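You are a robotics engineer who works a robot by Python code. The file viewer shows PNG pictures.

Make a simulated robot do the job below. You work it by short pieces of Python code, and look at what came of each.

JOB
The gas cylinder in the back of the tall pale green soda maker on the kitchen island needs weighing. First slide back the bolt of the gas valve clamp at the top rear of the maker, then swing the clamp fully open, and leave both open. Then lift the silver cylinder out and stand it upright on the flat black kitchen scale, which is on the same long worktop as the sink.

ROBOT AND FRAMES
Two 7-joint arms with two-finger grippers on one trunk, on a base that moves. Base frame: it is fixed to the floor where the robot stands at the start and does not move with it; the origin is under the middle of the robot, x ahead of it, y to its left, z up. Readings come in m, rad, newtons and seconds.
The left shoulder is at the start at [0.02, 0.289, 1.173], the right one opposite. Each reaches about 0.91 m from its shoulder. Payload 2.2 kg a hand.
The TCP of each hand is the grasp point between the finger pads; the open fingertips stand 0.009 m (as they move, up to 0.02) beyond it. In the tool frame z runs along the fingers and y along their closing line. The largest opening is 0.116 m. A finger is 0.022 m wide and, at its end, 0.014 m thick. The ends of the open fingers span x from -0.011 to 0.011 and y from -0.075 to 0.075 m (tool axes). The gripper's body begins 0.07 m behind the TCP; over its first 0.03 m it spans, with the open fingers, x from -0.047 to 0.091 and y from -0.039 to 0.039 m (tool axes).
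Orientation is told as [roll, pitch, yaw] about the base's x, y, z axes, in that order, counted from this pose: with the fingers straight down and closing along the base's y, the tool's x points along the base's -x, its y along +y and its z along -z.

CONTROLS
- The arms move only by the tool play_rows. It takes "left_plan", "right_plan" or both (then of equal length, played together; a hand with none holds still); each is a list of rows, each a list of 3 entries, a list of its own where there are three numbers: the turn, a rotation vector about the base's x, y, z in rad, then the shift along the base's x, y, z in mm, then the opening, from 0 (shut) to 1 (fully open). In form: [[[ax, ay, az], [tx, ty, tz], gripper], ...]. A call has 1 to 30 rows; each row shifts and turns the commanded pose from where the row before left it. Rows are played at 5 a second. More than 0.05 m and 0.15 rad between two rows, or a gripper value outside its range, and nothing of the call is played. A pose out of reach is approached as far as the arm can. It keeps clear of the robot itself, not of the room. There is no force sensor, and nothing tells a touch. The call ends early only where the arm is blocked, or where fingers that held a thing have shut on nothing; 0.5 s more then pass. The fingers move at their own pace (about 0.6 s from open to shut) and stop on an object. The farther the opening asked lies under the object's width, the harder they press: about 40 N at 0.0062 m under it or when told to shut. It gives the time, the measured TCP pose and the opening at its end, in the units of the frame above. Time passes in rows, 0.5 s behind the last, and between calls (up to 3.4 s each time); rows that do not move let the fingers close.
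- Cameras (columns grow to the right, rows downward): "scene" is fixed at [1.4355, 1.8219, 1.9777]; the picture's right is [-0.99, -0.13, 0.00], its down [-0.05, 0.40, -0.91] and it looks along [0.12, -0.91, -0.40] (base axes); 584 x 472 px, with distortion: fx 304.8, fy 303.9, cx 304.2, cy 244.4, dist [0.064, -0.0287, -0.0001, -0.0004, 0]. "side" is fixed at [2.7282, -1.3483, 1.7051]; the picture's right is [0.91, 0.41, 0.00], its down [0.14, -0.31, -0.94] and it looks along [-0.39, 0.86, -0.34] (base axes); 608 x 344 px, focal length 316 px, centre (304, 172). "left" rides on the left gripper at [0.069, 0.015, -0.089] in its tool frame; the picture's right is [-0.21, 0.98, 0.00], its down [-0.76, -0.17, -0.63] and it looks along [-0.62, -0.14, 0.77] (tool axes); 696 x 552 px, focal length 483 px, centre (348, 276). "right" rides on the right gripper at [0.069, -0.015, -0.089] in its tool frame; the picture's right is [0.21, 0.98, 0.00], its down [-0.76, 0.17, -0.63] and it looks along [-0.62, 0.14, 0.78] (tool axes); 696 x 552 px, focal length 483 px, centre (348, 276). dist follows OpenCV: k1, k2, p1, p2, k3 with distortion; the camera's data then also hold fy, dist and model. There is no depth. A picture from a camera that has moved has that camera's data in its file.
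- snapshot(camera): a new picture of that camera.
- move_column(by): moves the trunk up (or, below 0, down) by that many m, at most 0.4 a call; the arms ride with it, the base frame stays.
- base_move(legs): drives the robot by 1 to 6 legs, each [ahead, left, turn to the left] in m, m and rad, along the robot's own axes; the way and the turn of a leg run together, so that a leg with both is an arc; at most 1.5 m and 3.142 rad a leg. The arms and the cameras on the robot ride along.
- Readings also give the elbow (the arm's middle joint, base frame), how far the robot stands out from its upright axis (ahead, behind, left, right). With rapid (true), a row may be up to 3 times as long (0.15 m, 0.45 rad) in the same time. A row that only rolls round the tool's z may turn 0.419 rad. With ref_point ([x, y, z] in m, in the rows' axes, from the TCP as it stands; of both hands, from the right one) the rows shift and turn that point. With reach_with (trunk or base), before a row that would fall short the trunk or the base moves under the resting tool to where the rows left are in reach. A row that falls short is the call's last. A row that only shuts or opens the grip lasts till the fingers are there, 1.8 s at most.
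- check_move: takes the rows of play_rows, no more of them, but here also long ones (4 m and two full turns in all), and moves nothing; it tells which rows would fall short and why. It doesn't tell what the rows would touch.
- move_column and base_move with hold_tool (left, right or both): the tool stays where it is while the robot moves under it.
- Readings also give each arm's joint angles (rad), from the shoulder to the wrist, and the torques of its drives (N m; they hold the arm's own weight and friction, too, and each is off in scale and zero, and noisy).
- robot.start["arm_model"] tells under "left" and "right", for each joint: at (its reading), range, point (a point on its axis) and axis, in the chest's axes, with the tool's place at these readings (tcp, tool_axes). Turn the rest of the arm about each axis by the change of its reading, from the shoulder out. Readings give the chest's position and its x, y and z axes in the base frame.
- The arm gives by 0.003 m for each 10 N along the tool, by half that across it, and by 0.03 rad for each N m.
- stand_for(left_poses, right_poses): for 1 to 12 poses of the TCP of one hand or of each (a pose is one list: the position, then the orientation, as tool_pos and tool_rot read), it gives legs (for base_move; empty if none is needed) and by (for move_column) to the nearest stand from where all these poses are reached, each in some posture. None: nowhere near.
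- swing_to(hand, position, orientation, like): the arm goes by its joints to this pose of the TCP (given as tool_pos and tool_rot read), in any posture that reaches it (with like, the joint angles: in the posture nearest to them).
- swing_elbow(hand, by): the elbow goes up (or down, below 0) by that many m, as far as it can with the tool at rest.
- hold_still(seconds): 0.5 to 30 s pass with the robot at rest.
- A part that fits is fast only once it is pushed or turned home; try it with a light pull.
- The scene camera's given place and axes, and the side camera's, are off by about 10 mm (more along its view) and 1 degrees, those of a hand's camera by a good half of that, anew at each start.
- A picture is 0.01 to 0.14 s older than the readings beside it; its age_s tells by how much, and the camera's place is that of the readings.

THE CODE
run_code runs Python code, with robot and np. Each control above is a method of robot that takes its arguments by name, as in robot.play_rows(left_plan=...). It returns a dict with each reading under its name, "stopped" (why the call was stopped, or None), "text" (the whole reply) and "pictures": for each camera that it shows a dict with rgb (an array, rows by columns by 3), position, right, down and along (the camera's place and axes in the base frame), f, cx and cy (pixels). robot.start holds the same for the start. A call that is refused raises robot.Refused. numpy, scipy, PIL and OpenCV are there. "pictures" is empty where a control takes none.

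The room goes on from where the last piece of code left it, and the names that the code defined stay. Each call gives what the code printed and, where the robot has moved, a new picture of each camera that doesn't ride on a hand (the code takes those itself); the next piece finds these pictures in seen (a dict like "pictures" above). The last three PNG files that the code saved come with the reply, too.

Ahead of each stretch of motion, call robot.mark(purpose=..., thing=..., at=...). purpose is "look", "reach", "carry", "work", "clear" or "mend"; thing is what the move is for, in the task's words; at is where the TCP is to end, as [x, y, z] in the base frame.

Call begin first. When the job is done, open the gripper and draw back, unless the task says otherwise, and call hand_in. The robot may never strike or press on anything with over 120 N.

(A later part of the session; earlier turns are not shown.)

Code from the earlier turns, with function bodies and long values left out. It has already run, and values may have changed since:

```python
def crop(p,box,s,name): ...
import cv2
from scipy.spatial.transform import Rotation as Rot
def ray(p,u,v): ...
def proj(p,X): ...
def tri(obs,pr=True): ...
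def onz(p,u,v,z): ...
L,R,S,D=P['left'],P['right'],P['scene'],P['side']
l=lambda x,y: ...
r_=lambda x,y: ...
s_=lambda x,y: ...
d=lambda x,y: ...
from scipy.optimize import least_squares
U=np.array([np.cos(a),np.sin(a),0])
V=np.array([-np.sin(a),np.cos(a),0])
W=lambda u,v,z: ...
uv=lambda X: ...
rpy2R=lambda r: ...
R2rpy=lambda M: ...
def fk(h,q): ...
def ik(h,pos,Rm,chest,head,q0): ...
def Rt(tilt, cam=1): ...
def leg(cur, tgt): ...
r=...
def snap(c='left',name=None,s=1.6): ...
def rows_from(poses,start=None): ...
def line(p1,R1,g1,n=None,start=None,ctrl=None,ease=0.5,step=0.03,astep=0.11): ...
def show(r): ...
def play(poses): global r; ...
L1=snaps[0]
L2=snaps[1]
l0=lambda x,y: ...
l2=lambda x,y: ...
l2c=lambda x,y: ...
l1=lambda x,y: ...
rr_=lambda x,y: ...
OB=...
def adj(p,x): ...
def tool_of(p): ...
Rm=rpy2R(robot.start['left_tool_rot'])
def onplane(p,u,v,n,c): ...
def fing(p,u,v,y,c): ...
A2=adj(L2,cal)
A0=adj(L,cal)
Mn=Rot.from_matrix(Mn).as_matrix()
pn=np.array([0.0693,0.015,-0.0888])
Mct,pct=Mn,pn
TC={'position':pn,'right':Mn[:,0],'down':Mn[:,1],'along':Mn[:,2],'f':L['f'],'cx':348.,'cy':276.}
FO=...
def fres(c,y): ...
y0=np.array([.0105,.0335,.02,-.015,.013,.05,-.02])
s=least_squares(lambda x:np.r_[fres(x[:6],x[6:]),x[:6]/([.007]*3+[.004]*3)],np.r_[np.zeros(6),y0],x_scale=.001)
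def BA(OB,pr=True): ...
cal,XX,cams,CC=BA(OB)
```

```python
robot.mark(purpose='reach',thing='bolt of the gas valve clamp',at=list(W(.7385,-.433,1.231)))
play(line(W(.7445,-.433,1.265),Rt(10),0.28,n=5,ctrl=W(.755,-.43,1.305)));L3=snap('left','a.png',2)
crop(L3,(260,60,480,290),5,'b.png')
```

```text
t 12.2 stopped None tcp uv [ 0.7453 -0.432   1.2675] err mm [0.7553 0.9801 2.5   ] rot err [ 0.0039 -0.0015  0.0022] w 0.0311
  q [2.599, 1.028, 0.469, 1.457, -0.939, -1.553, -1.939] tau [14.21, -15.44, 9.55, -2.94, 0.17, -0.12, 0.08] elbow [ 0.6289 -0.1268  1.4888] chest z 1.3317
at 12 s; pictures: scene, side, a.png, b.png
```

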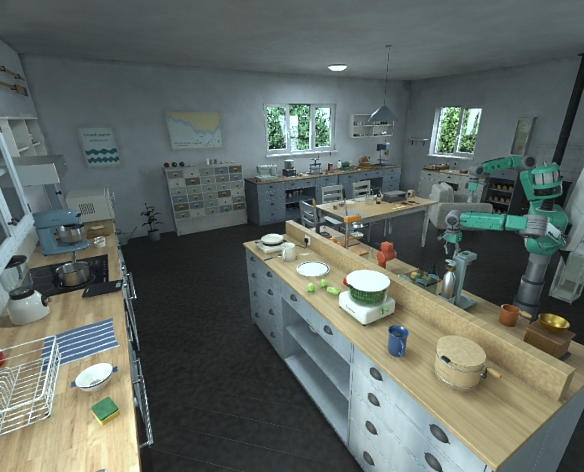

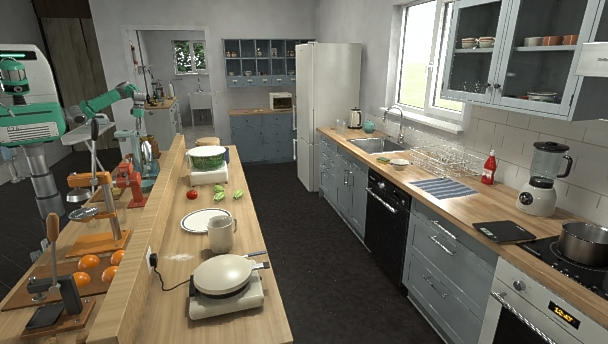

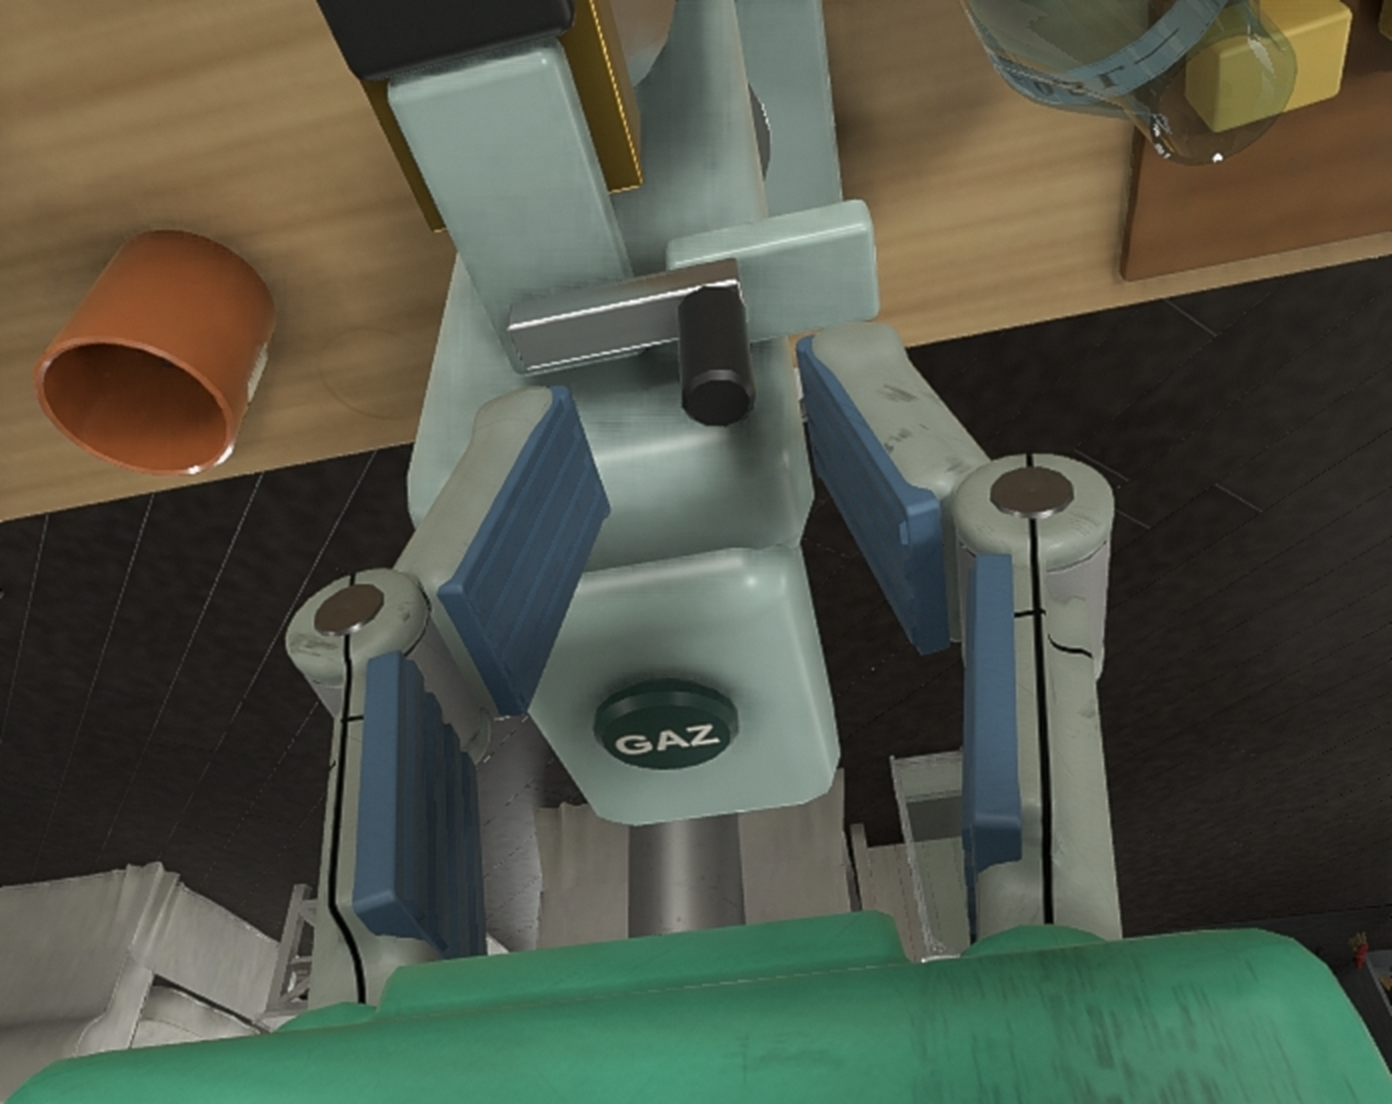

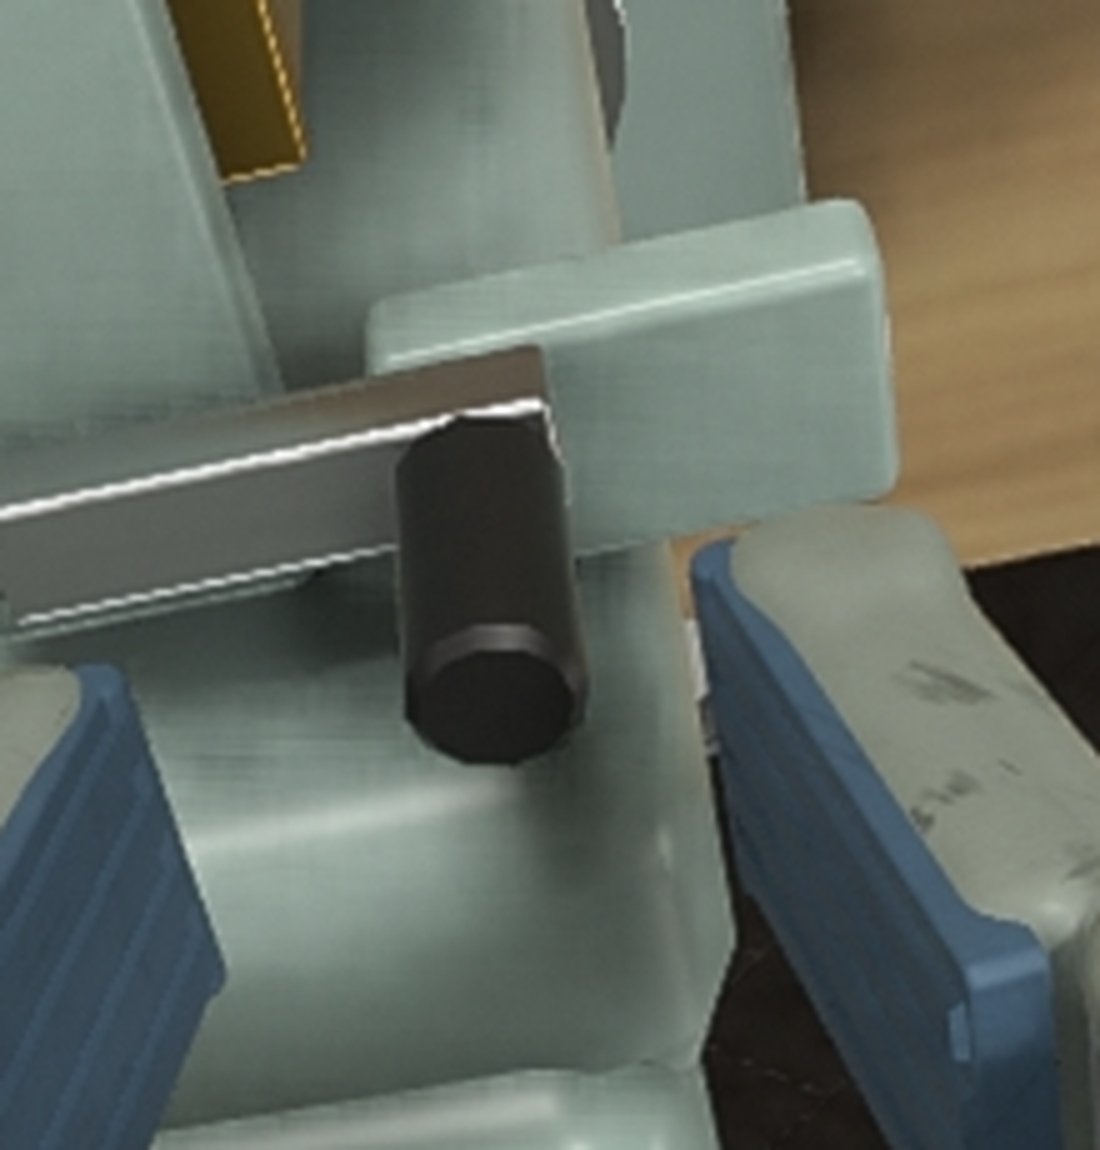

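```python
l3=lambda x,y:(L3,x/2,y/2)
OB['knob'].append((L3,260+495/5,60+705/5));OB['boltA'].append(l3(509,328));OB['boltB'].append(l3(526,371));OB['button'].append(l3(666,734));OB['levL'].append(l3(389,98));OB['levR'].append(l3(560,48));OB['tabR2'].append(l3(572,22))
OB['vfl']=[l2(250,800),l3(434,232)];OB['vfr']=[l2(672,708),l3(641,184)];OB['boltC']=[l2(866,897),(L3,260+547/5,60+403/5)]
OB['board3']=[(L2,1109/2,353/2),l3(1121,280)]
cal,XX,cams,CC=BA(OB)
getc=lambda p:CC[[p is c for c in cams].index(True)]
A3=getc(L3);zl=XX['levL'][2]
print('root',uv(onz(A3,520/2,374/2,zl)),uv(onz(A3,648/2,349/2,zl)))
print('knob dia',uv(onz(A3,260+405/5,60+700/5,XX['knob'][2]-.001)),uv(onz(A3,260+589/5,60+690/5,XX['knob'][2]-.001)))
for px,y in [((567,387),-.01555),((609,510),-.01555)]:print(fing(L3,px[0]/2,px[1]/2,y,cal))
```

```text
cost 20.591905883040816 left [-0.0025  0.0015  0.0041 -0.0003  0.0024 -0.0043] [0.0029 0.0027 0.0018 0.0004 0.0014 0.002 ] right [ 0.0042 -0.0014  0.0031  0.0031 -0.0026 -0.0021] fing [ 0.0102  0.0338  0.0189 -0.0194  0.0114  0.0445 -0.0234]
knob [ 0.7329 -0.4325  1.2314] [0.001  0.0008 0.0024]
boltA [ 0.737  -0.3975  1.2065] [0.0011 0.0007 0.0025]
boltB [ 0.7278 -0.3973  1.2071] [0.0011 0.0007 0.0025]
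tabL [ 0.8012 -0.3885  1.1978] [0.001  0.0008 0.0026]
tabR [ 0.8017 -0.4221  1.198 ] [0.001  0.0008 0.0026]
tabR2 [ 0.779  -0.4217  1.1974] [0.001  0.0007 0.0026]
levL [ 0.7757 -0.3921  1.1991] [0.001  0.0007 0.0026]
levR [ 0.7762 -0.4189  1.1981] [0.001  0.0007 0.0026]
guide [ 0.7368 -0.4621  1.1984] [0.001  0.0009 0.0025]
guide2 [ 0.7169 -0.4623  1.1975] [0.001  0.0009 0.0026]
button [ 0.6526 -0.4048  1.2409] [0.0011 0.0008 0.0023]
board [ 0.6469 -0.6215  0.9111] [0.0012 0.0013 0.0043]
board2 [ 0.4965 -0.8244  0.9001] [0.0029 0.003  0.0069]
vfl [ 0.7481 -0.3858  1.189 ] [0.002  0.0008 0.0037]
vfr [ 0.7514 -0.4249  1.1948] [0.0023 0.0014 0.005 ]
boltC [ 0.7396 -0.4383  1.2109] [0.003  0.0023 0.0059]
board3 [ 0.4353 -0.6508  0.8373] [0.0276 0.0629 0.0798]
root [ 0.7215 -0.3932  1.1991] [ 0.7214 -0.4184  1.1991]
knob dia [ 0.7337 -0.4269  1.2304] [ 0.7317 -0.4382  1.2304]
[ 0.0103 -0.0155  0.0203]
[-0.0105 -0.0155  0.02  ]
at 12 s; pictures: none, as the robot has not moved
```

```python
G=W(.7385,-.433,1.2305)
ps=line(G,Rt(10),0.24,n=4)+[(G,Rt(10),0.05)]
play(ps);L4=snap('left','a.png',2)
```

```text
t 14.1 stopped None tcp uv [ 0.738  -0.4342  1.2324] err mm [-0.489  -1.2222  1.9   ] rot err [0.002  0.0045 0.0026] w 0.0104
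  q [2.555, 1.065, 0.478, 1.513, -0.976, -1.494, -1.909] tau [13.32, -14.55, 8.89, -3.17, -0.08, -1.08, 0.09] elbow [ 0.639  -0.1226  1.4725] chest z 1.3314
at 14 s; pictures: scene, side, a.png
```

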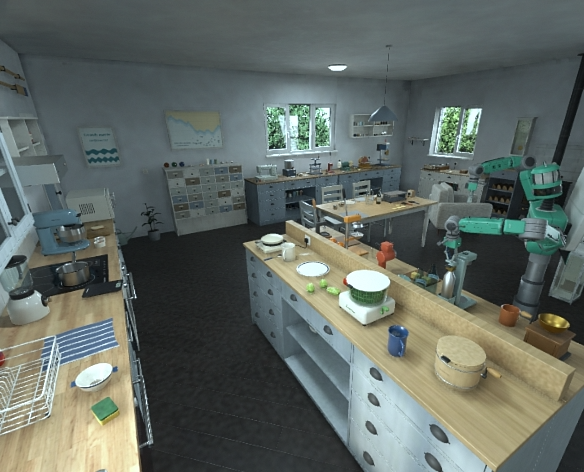

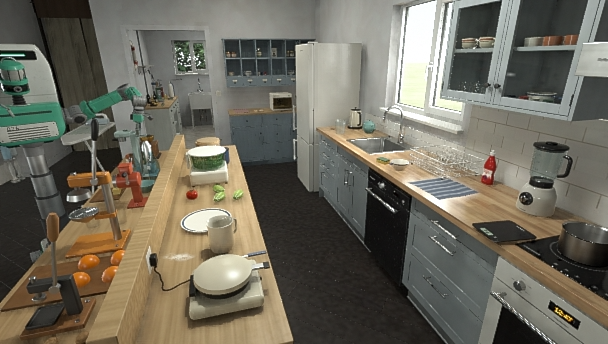

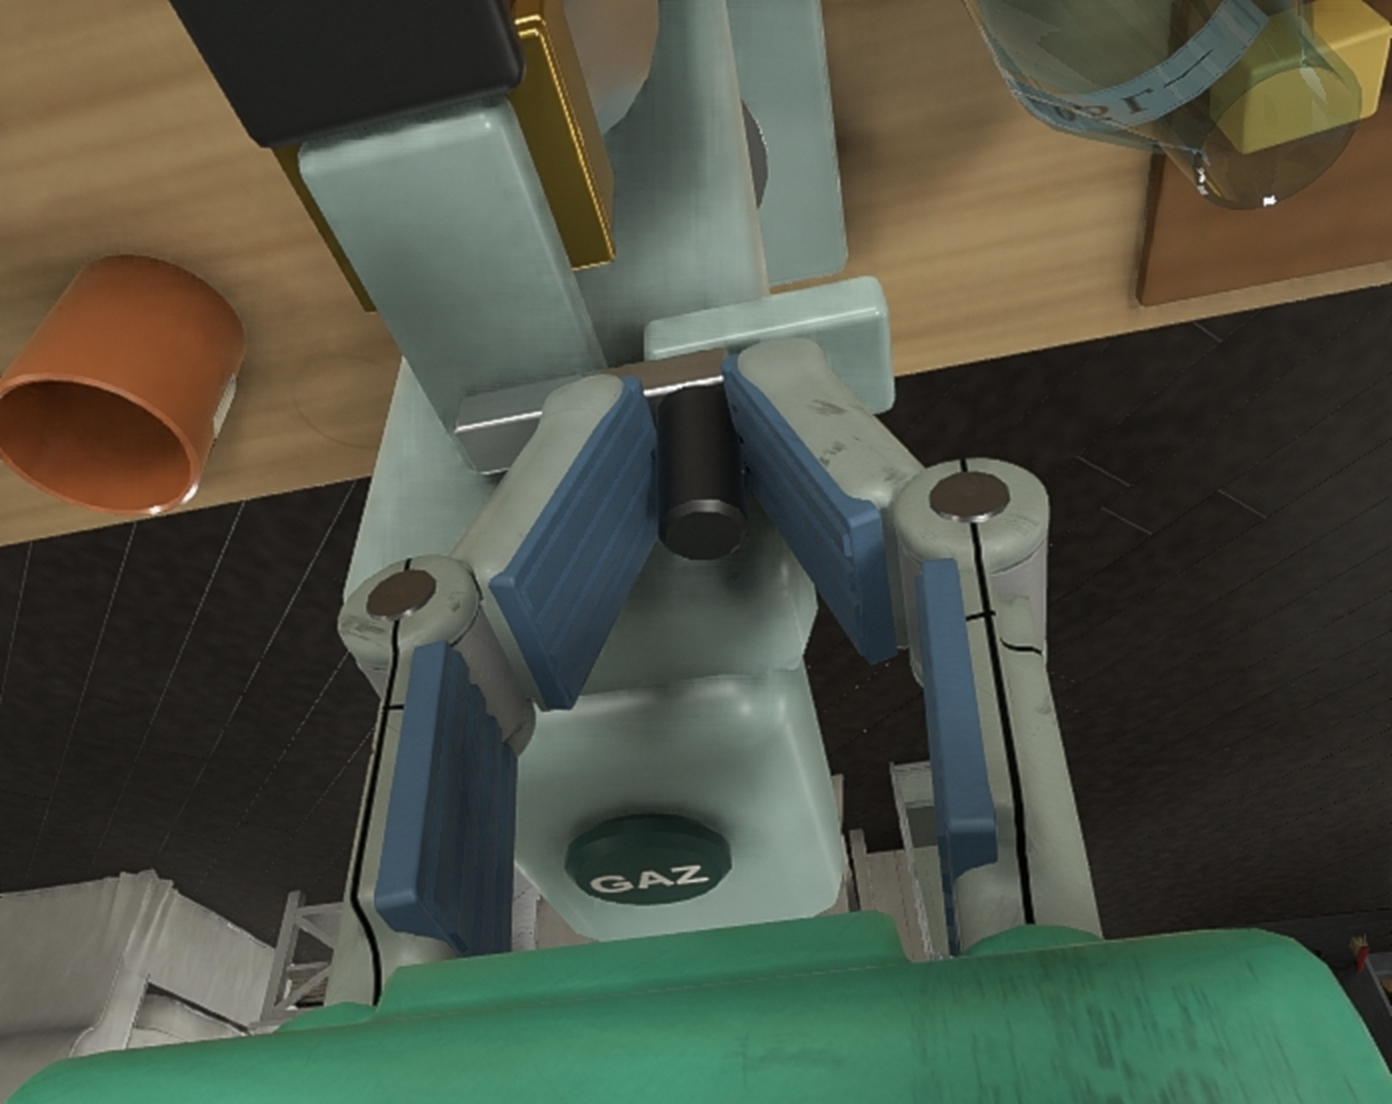

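```python
G2=W(.7385,-.459,1.2305)
robot.mark(purpose='work',thing='bolt of the gas valve clamp',at=list(G2))
play(line(G2,Rt(10),0.05,n=7));L5=snap('left','a.png',2)
for p in (L4,L5):
    q=adj(p,cal);print({k:np.round(proj(q,XX[k])*2) for k in ['levL','levR','guide','guide2','boltA','vfr','button','knob']})
```

```text
t 15.8 stopped None tcp uv [ 0.7382 -0.4594  1.2327] err mm [-0.2983 -0.3552  2.2   ] rot err [0.002  0.0055 0.0026] w 0.0104
  q [2.475, 0.988, 0.51, 1.445, -0.923, -1.468, -1.923] tau [12.81, -12.13, 8.39, -2.8, 0.32, 0.28, 0.07] elbow [ 0.6335 -0.1535  1.4827] chest z 1.3313
{'levL': array([294., 160.]), 'levR': array([503., 102.]), 'guide': array([892., 305.]), 'guide2': array([899., 405.]), 'boltA': array([455., 426.]), 'vfr': array([611., 256.]), 'button': array([649., 872.]), 'knob': array([704., 531.])}
{'levL': array([125., 218.]), 'levR': array([320., 164.]), 'guide': array([723., 348.]), 'guide2': array([747., 440.]), 'boltA': array([307., 464.]), 'vfr': array([450., 303.]), 'button': array([527., 888.]), 'knob': array([525., 569.])}
at 16 s; pictures: scene, side, a.png
```

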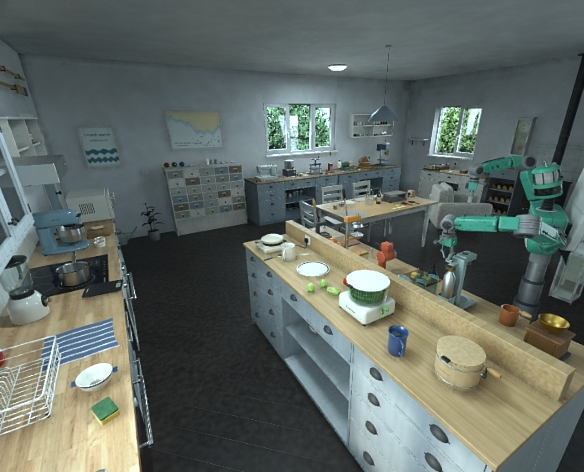

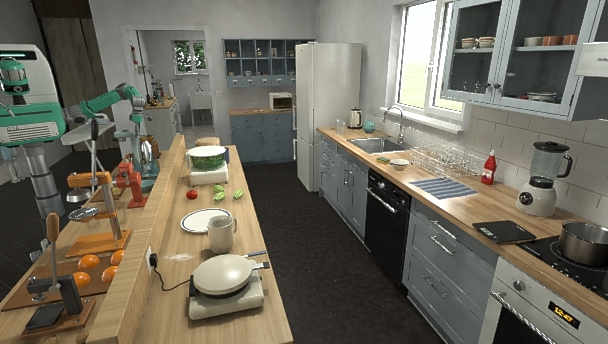

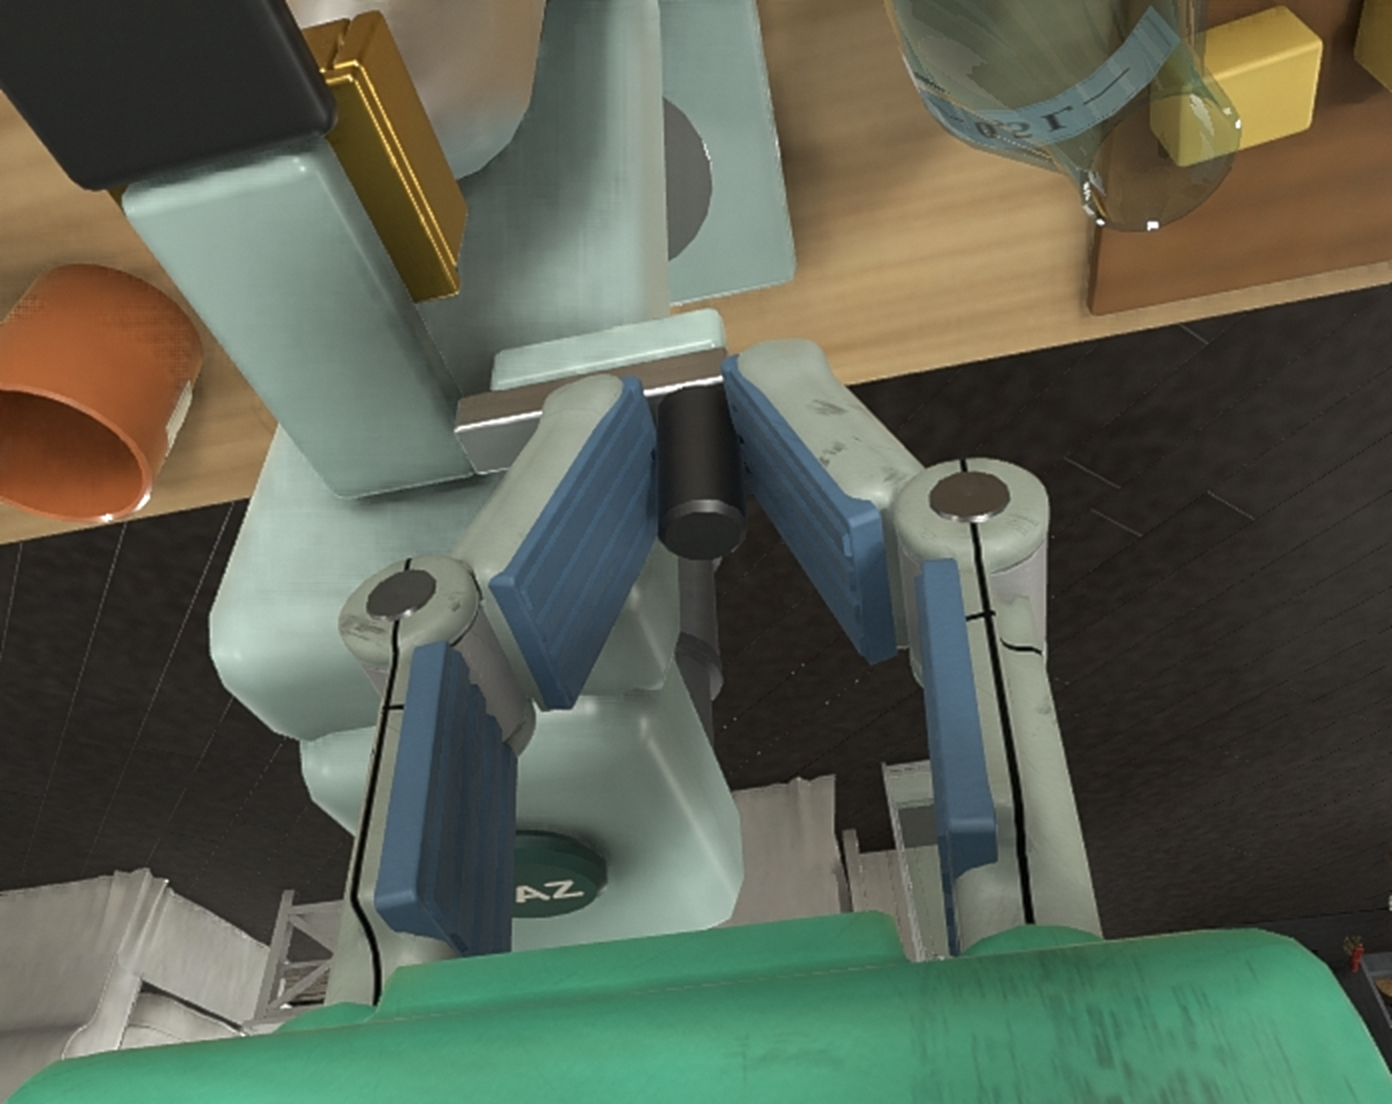

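```python
G3=W(.7385,-.462,1.2305)
robot.mark(purpose='work',thing='bolt of the gas valve clamp',at=list(G3))
play(line(G3,Rt(10),0.05,n=2));L6=snap('left','a.png',2)
def track(pa,pb,u,v,h=14,s=40):
    ga=cv2.cvtColor(pa['rgb'],cv2.COLOR_RGB2GRAY);gb=cv2.cvtColor(pb['rgb'],cv2.COLOR_RGB2GRAY)
    q,st,e=cv2.calcOpticalFlowPyrLK(ga,gb,np.array([[[u,v]]],np.float32),None,winSize=(2*h+1,2*h+1),maxLevel=2);return q[0,0]-[u,v]
for n,(u,v) in {'lever':(150,84),'valve':(228,145),'base':(396,136),'board':(545,155),'cup':(75,250),'knob':(350,252)}.items():print(n,track(L5,L6,u,v))
```

```text
t 16.6 stopped None tcp uv [ 0.738  -0.4613  1.2329] err mm [-0.4638  0.7103  2.4   ] rot err [0.002  0.0055 0.0026] w 0.0104
  q [2.47, 0.983, 0.513, 1.44, -0.92, -1.466, -1.925] tau [13.33, -13.42, 9.58, -2.17, 0.63, 0.12, 0.2] elbow [ 0.6358 -0.1552  1.4846] chest z 1.3312
lever [-12.1833   3.4751]
valve [-9.4293  2.3221]
base [-3.7071  1.9483]
board [-3.8555  0.8023]
cup [-2.7587  0.5242]
knob [ 0.045  -0.0454]
at 17 s; pictures: scene, side, a.png
```

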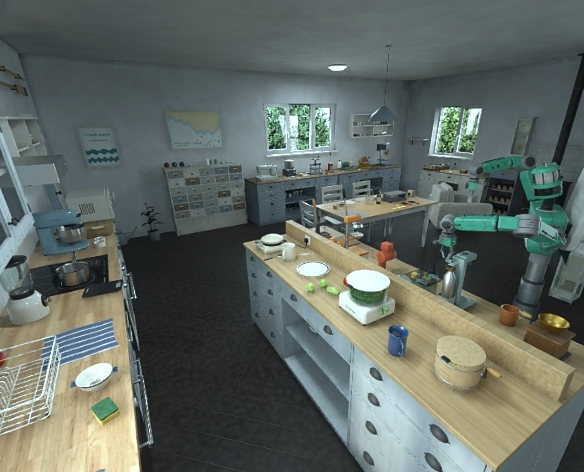

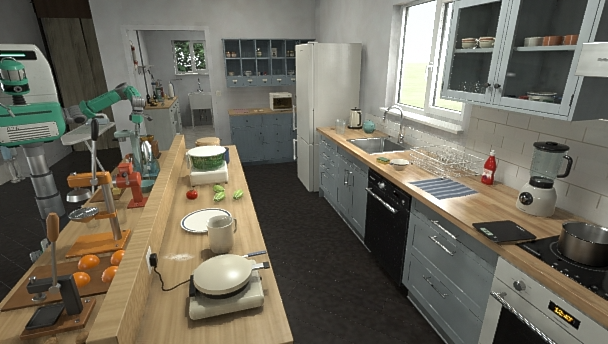

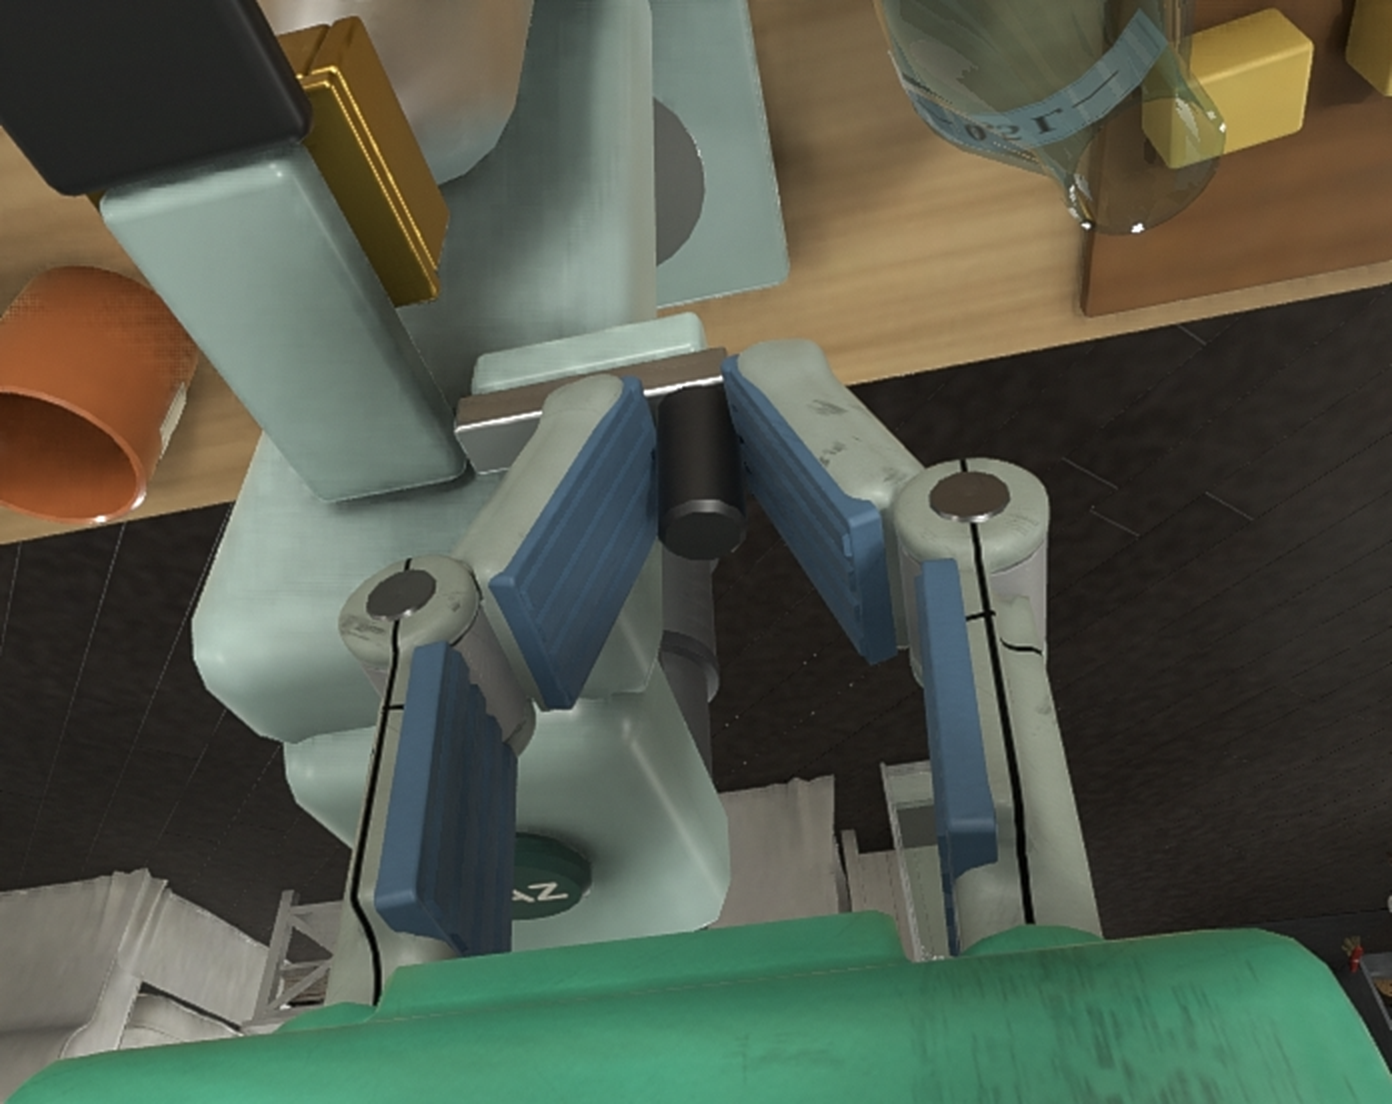

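```python
G3=W(.7385,-.465,1.2305)
robot.mark(purpose='work',thing='bolt of the gas valve clamp',at=list(G3))
play(line(G3,Rt(10),0.05,n=2));L7=snap('left','a.png',2)
for n,(u,v) in {'lever':(138,87),'valve':(218,148),'base':(392,138),'board':(541,156),'cup':(72,250),'knob':(350,252)}.items():print(n,track(L6,L7,u,v))
```

```text
t 17.4 stopped None tcp uv [ 0.7386 -0.4624  1.2337] err mm [0.1461 2.5622 3.2   ] rot err [0.003  0.0035 0.0014] w 0.0104
  q [2.466, 0.976, 0.515, 1.438, -0.916, -1.466, -1.922] tau [14.5, -14.37, 10.38, -2.7, 0.92, 0.57, 0.26] elbow [ 0.6373 -0.158   1.4837] chest z 1.3313
lever [-4.2219  1.0292]
valve [-3.5509  0.8129]
base [-0.5246  0.0392]
board [-0.6848  0.4298]
cup [-0.7731  0.1712]
knob [-0.2164  0.04  ]
at 17 s; pictures: scene, side, a.png
```

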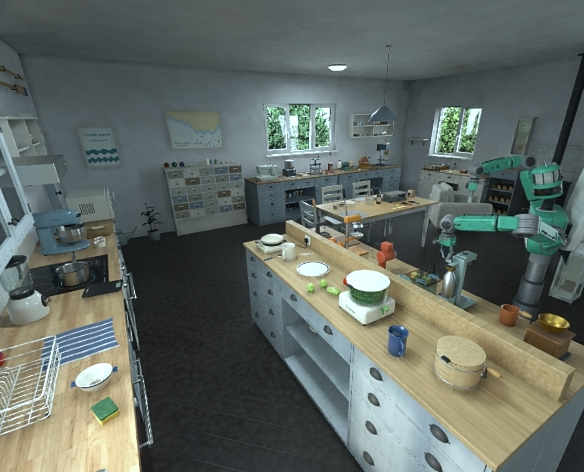

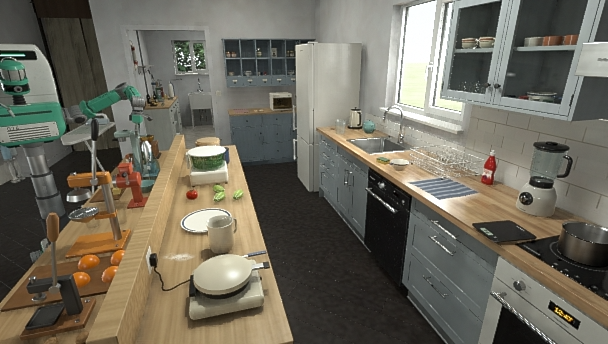

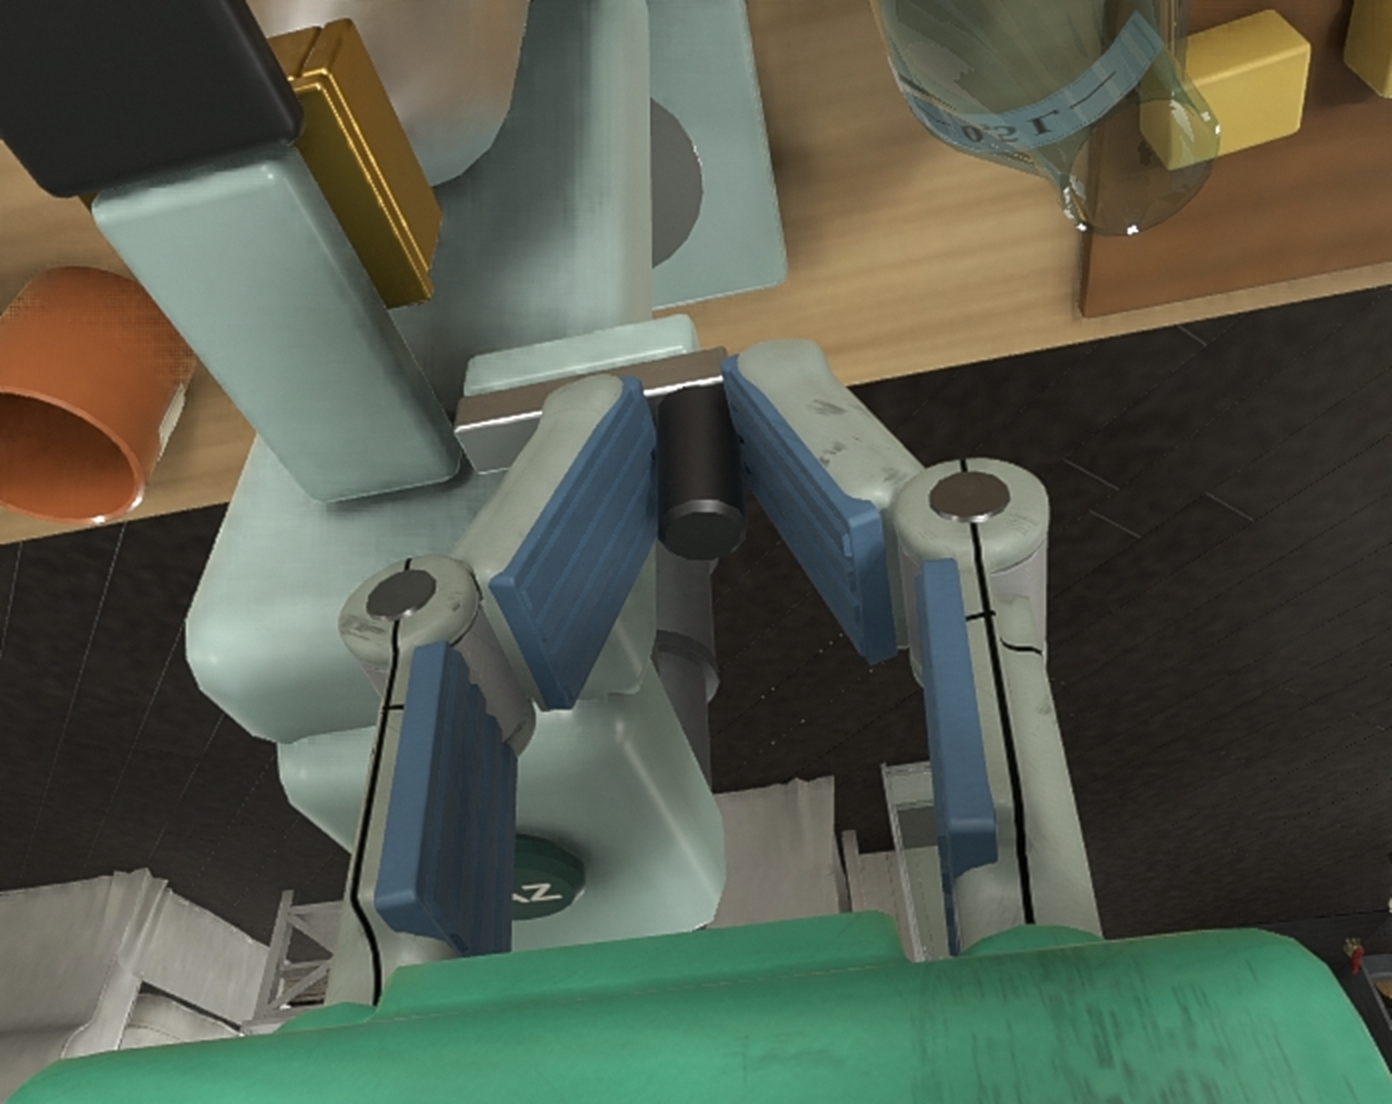

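```python
OFF=np.array([0,0,-0.002])
g0=W(.7925,-.4053,1.1935);T0=38
Rg=Rt(T0);Pg=g0-0.014*Rg[:,2]+OFF;Ppre=Pg-0.022*Rg[:,2]
p1=W(.7385,-.463,1.2305)
rel=[(p1,Rt(10),0.25),(p1,Rt(10),0.25)]
mv=line(Ppre,Rg,0.52,n=8,start=(p1,Rt(10),0.25),ctrl=W(.785,-.463,1.272))
hinge=W(.724,-.4053,1.1935)
def arc(th,hinge,g,ratio=0.85):
    Q=Rot.from_rotvec(-V*np.radians(th)).as_matrix();gp=hinge+Q@(g0-hinge);Rm=Rt(T0-ratio*th);return gp-0.014*Rm[:,2]+OFF,Rm,g
print(robot.check_move(left_plan=rows_from(rel+mv+[(Pg,Rg,.5)]+[arc(t,hinge,.27) for t in range(10,101,10)]))['text'])
for p_,R_,g_ in mv:print(uv(p_),uv(p_+.02*R_[:,2]),round(g_,2))
print(uv(arc(90,hinge,0)[0]))
```

```text
every row is in reach
[ 0.7462 -0.4626  1.2368] [ 0.7419 -0.4626  1.2173] 0.27
[ 0.7567 -0.4606  1.2435] [ 0.7513 -0.4606  1.2242] 0.3
[ 0.7686 -0.4561  1.248 ] [ 0.7619 -0.4561  1.2292] 0.34
[ 0.7808 -0.4486  1.2486] [ 0.7727 -0.4486  1.2303] 0.39
[ 0.7921 -0.4383  1.2447] [ 0.7827 -0.4383  1.2271] 0.43
[ 0.8019 -0.4264  1.2372] [ 0.7912 -0.4264  1.2203] 0.47
[ 0.8096 -0.4146  1.228 ] [ 0.7979 -0.4146  1.2117] 0.5
[ 0.8147 -0.4053  1.2199] [ 0.8024 -0.4053  1.2041] 0.52
[ 0.7153 -0.4053  1.271 ]
at 17 s; pictures: scene, side
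```

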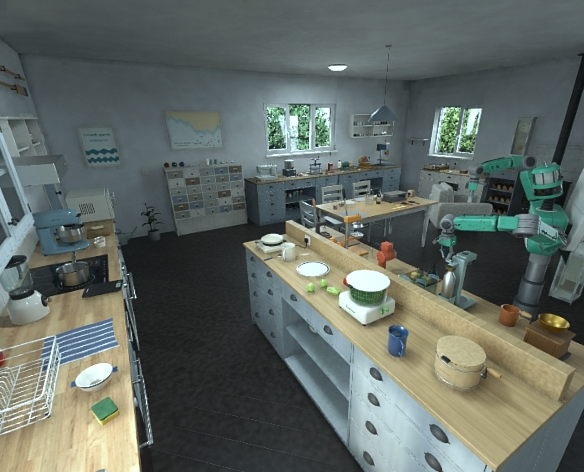

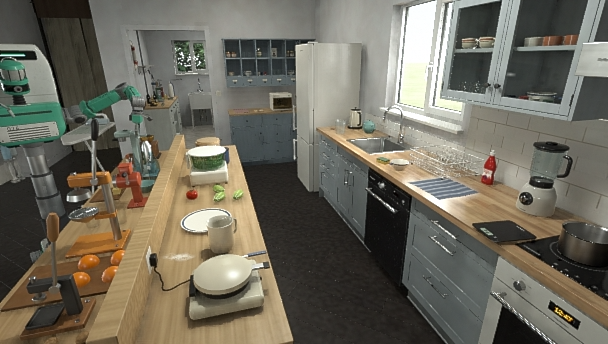

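```python
robot.mark(purpose='reach',thing='gas valve clamp',at=list(Pg))
play(rel+mv);L8=snap('left','a.png',2)
q=adj(L8,cal);print({k:np.round(proj(q,XX[k])*2) for k in XX})
```

```text
t 20.3 stopped None tcp uv [ 0.8136 -0.4061  1.2215] err mm [-1.0391 -0.8328  1.6316] rot err [0.0024 0.0008 0.0021] w 0.0588
  q [2.032, 0.923, 0.618, 0.674, -0.534, -1.97, -2.426] tau [17.54, -8.94, 5.62, -4.06, 0.43, -0.56, 0.09] elbow [ 0.6531 -0.2199  1.4146] chest z 1.3312
{'knob': array([908., 635.]), 'boltA': array([714., 540.]), 'boltB': array([720., 552.]), 'tabL': array([579., 395.]), 'tabR': array([811., 349.]), 'tabR2': array([815., 403.]), 'levL': array([643., 453.]), 'levR': array([799., 417.]), 'guide': array([1029.,  445.]), 'guide2': array([1013.,  469.]), 'button': array([801., 719.]), 'board': array([1289., -368.]), 'board2': array([1611., -147.]), 'vfl': array([636., 453.]), 'vfr': array([836., 439.]), 'boltC': array([920., 523.]), 'board3': array([1146.,  -57.])}
at 20 s; pictures: scene, side, a.png
```

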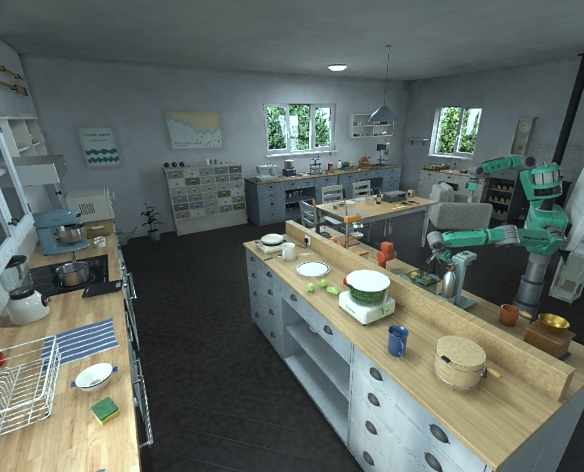

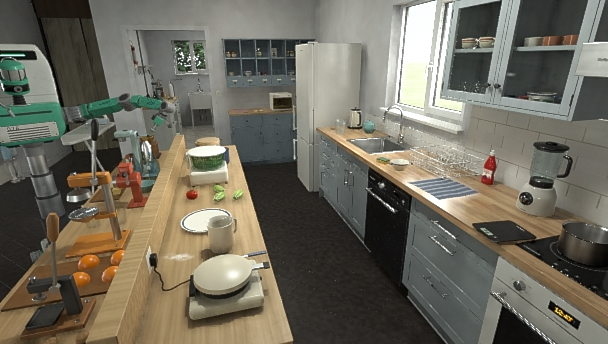

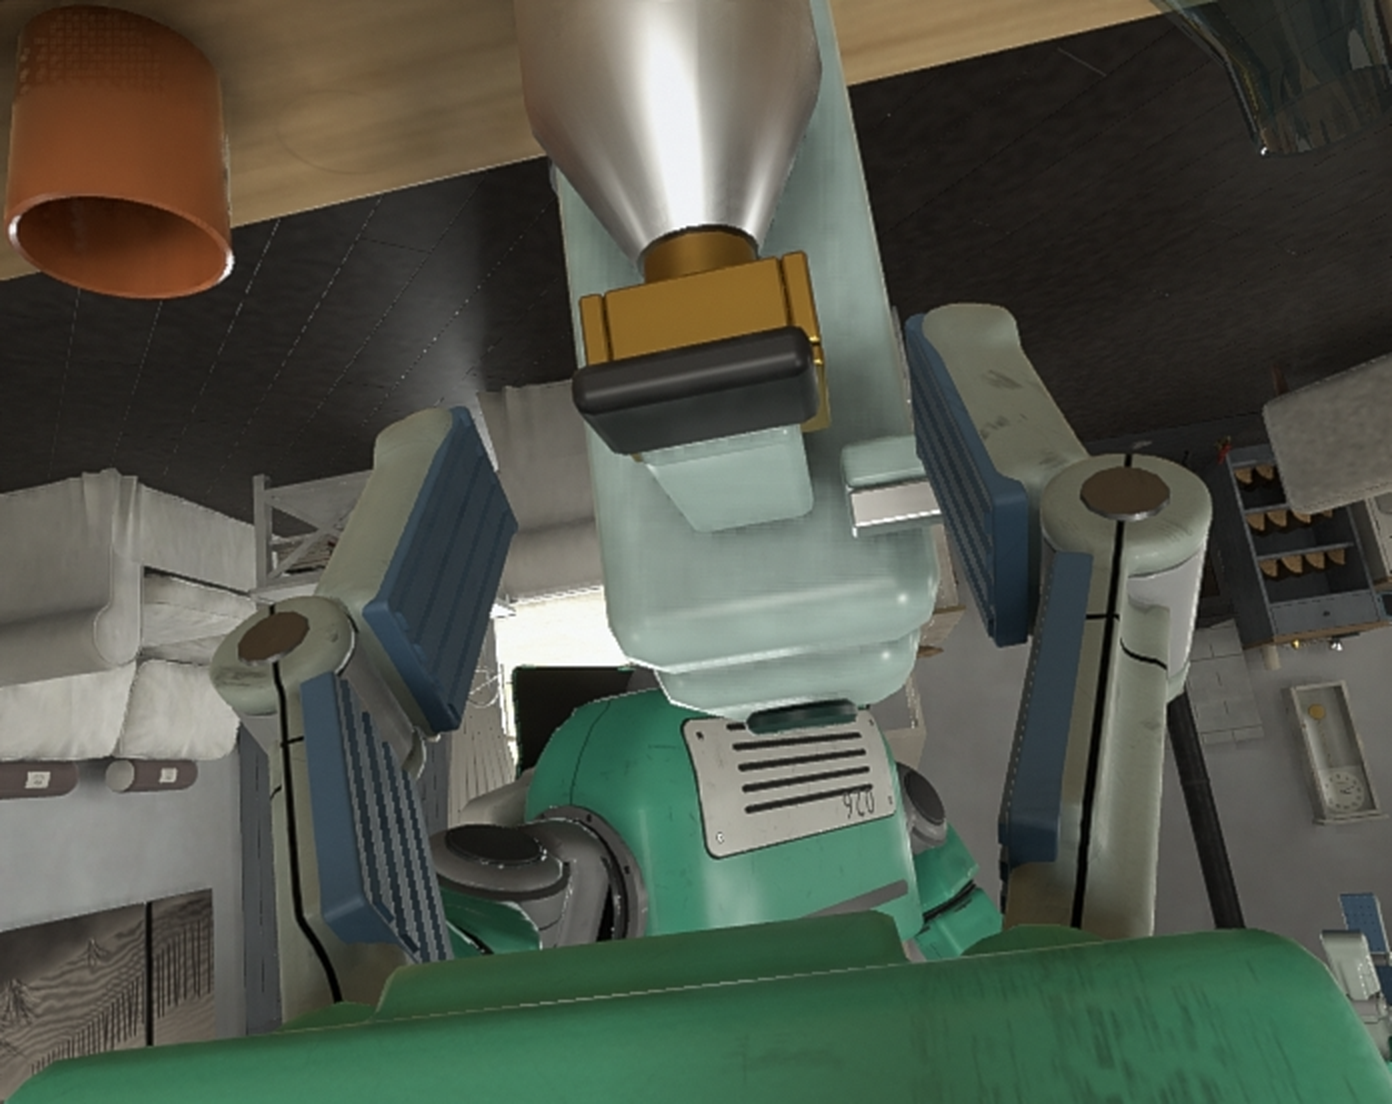

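```python
crop(L8,(260,90,480,290),6,'a.png')
l8=lambda x,y:(L8,x/2,y/2);l5=lambda x,y:(L5,x/2,y/2);l4=lambda x,y:(L4,x/2,y/2);l7=lambda x,y:(L7,x/2,y/2)
OB.pop('board3',None)
OB['boltA2']=[l7(455,431),l8(854,528)]
OB['boltA']+=[l4(455,431)];OB['knob']+=[l4(702,534)];OB['button']+=[l4(648,873)]
OB['vfr']+=[l4(615,261),l5(459,292),l7(433,298),l8(830,427)]
OB['vrb']=[l5(381,10),l7(352,18),l8(805,252),l2(592,258)]
OB['vrt']=[l5(352,74),l7(321,83),l8(821,355),l4(541,23),l2(600,357)]
OB['rootL']=[l5(338,498),l7(317,502),l8(698,532)]
OB['rootR']=[l7(460,477),l8(812,514)]
OB['vlb']=[l0(1018,325),l8(580,298)]
OB['tabL']+=[l8(576,408)];OB['tabR']+=[l8(813,363)]
OB['baseB']=[(L,180.5,192),l4(848,270),l5(795,279),rr_(1076,215)]
OB['board3']=[(L2,1109/2,353/2),l3(1121,280),l4(1138,306),l5(1088,315)]
cal,XX,cams,CC=BA(OB)
A8=getc(L8)
for px in [(640,255),(760,238),(526,120),(821,75),(515,0),(812,0),(700,225)]:print('cyl',uv(onplane(A8,px[0]/2,px[1]/2,U,.765)))
for px in [(690,348),(695,398),(573,392),(812,350)]:print('tab',uv(onplane(A8,px[0]/2,px[1]/2,U,.80)))
```

```text
cost 35.471102549263726 left [-0.0014  0.0004  0.0037 -0.0001  0.0032 -0.0056] [0.0023 0.0021 0.0017 0.0003 0.0012 0.0015] right [ 0.0027 -0.0012  0.002   0.0033 -0.0022 -0.0014] fing [ 0.0103  0.0339  0.0181 -0.0205  0.0114  0.0448 -0.0244]
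knob [ 0.7331 -0.4324  1.2324] [0.0008 0.0006 0.0015]
boltA [ 0.7371 -0.3973  1.2076] [0.0009 0.0005 0.0016]
boltB [ 0.7279 -0.3972  1.208 ] [0.0009 0.0006 0.0016]
tabL [ 0.8015 -0.3882  1.1989] [0.0008 0.0006 0.0015]
tabR [ 0.802  -0.4223  1.1993] [0.0008 0.0006 0.0015]
tabR2 [ 0.7792 -0.4217  1.1982] [0.0008 0.0006 0.0017]
levL [ 0.7759 -0.392   1.2   ] [0.0008 0.0006 0.0017]
levR [ 0.7764 -0.4188  1.199 ] [0.0008 0.0006 0.0017]
guide [ 0.737  -0.462   1.1995] [0.0008 0.0007 0.0016]
guide2 [ 0.7172 -0.4621  1.1986] [0.0009 0.0008 0.0017]
button [ 0.6526 -0.4047  1.2419] [0.0009 0.0006 0.0015]
board [ 0.6474 -0.6209  0.9126] [0.0011 0.0011 0.0027]
board2 [ 0.4967 -0.8221  0.9047] [0.0027 0.0025 0.0053]
vfl [ 0.7479 -0.3854  1.1892] [0.0019 0.0007 0.0032]
vfr [ 0.7484 -0.4245  1.1901] [0.0008 0.0005 0.0016]
boltC [ 0.739  -0.4383  1.2108] [0.0029 0.0022 0.0056]
boltA2 [ 0.7376 -0.426   1.2083] [0.0009 0.0006 0.0016]
vrb [ 0.7818 -0.4247  1.1711] [0.0008 0.0006 0.0015]
vrt [ 0.7812 -0.4242  1.1895] [0.0008 0.0005 0.0015]
rootL [ 0.7206 -0.3925  1.1992] [0.0011 0.0006 0.0016]
rootR [ 0.7204 -0.4183  1.1994] [0.0011 0.0006 0.0016]
vlb [ 0.781  -0.3858  1.1704] [0.0011 0.0008 0.0015]
baseB [ 0.5536 -0.4781  0.9199] [0.001  0.0009 0.0023]
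board3 [ 0.488  -0.6232  0.9068] [0.0062 0.0136 0.0169]
cyl [ 0.765  -0.3947  1.1552]
cyl [ 0.765  -0.4175  1.157 ]
cyl [ 0.765  -0.3754  1.1204]
cyl [ 0.765  -0.4341  1.1258]
cyl [ 0.765  -0.3758  1.0916]
cyl [ 0.765  -0.4351  1.1089]
cyl [ 0.765  -0.4068  1.1517]
tab [ 0.8    -0.4055  1.1925]
tab [ 0.8    -0.4052  1.2003]
tab [ 0.8    -0.3875  1.1957]
tab [ 0.8    -0.4226  1.1965]
at 20 s; pictures: a.png
```

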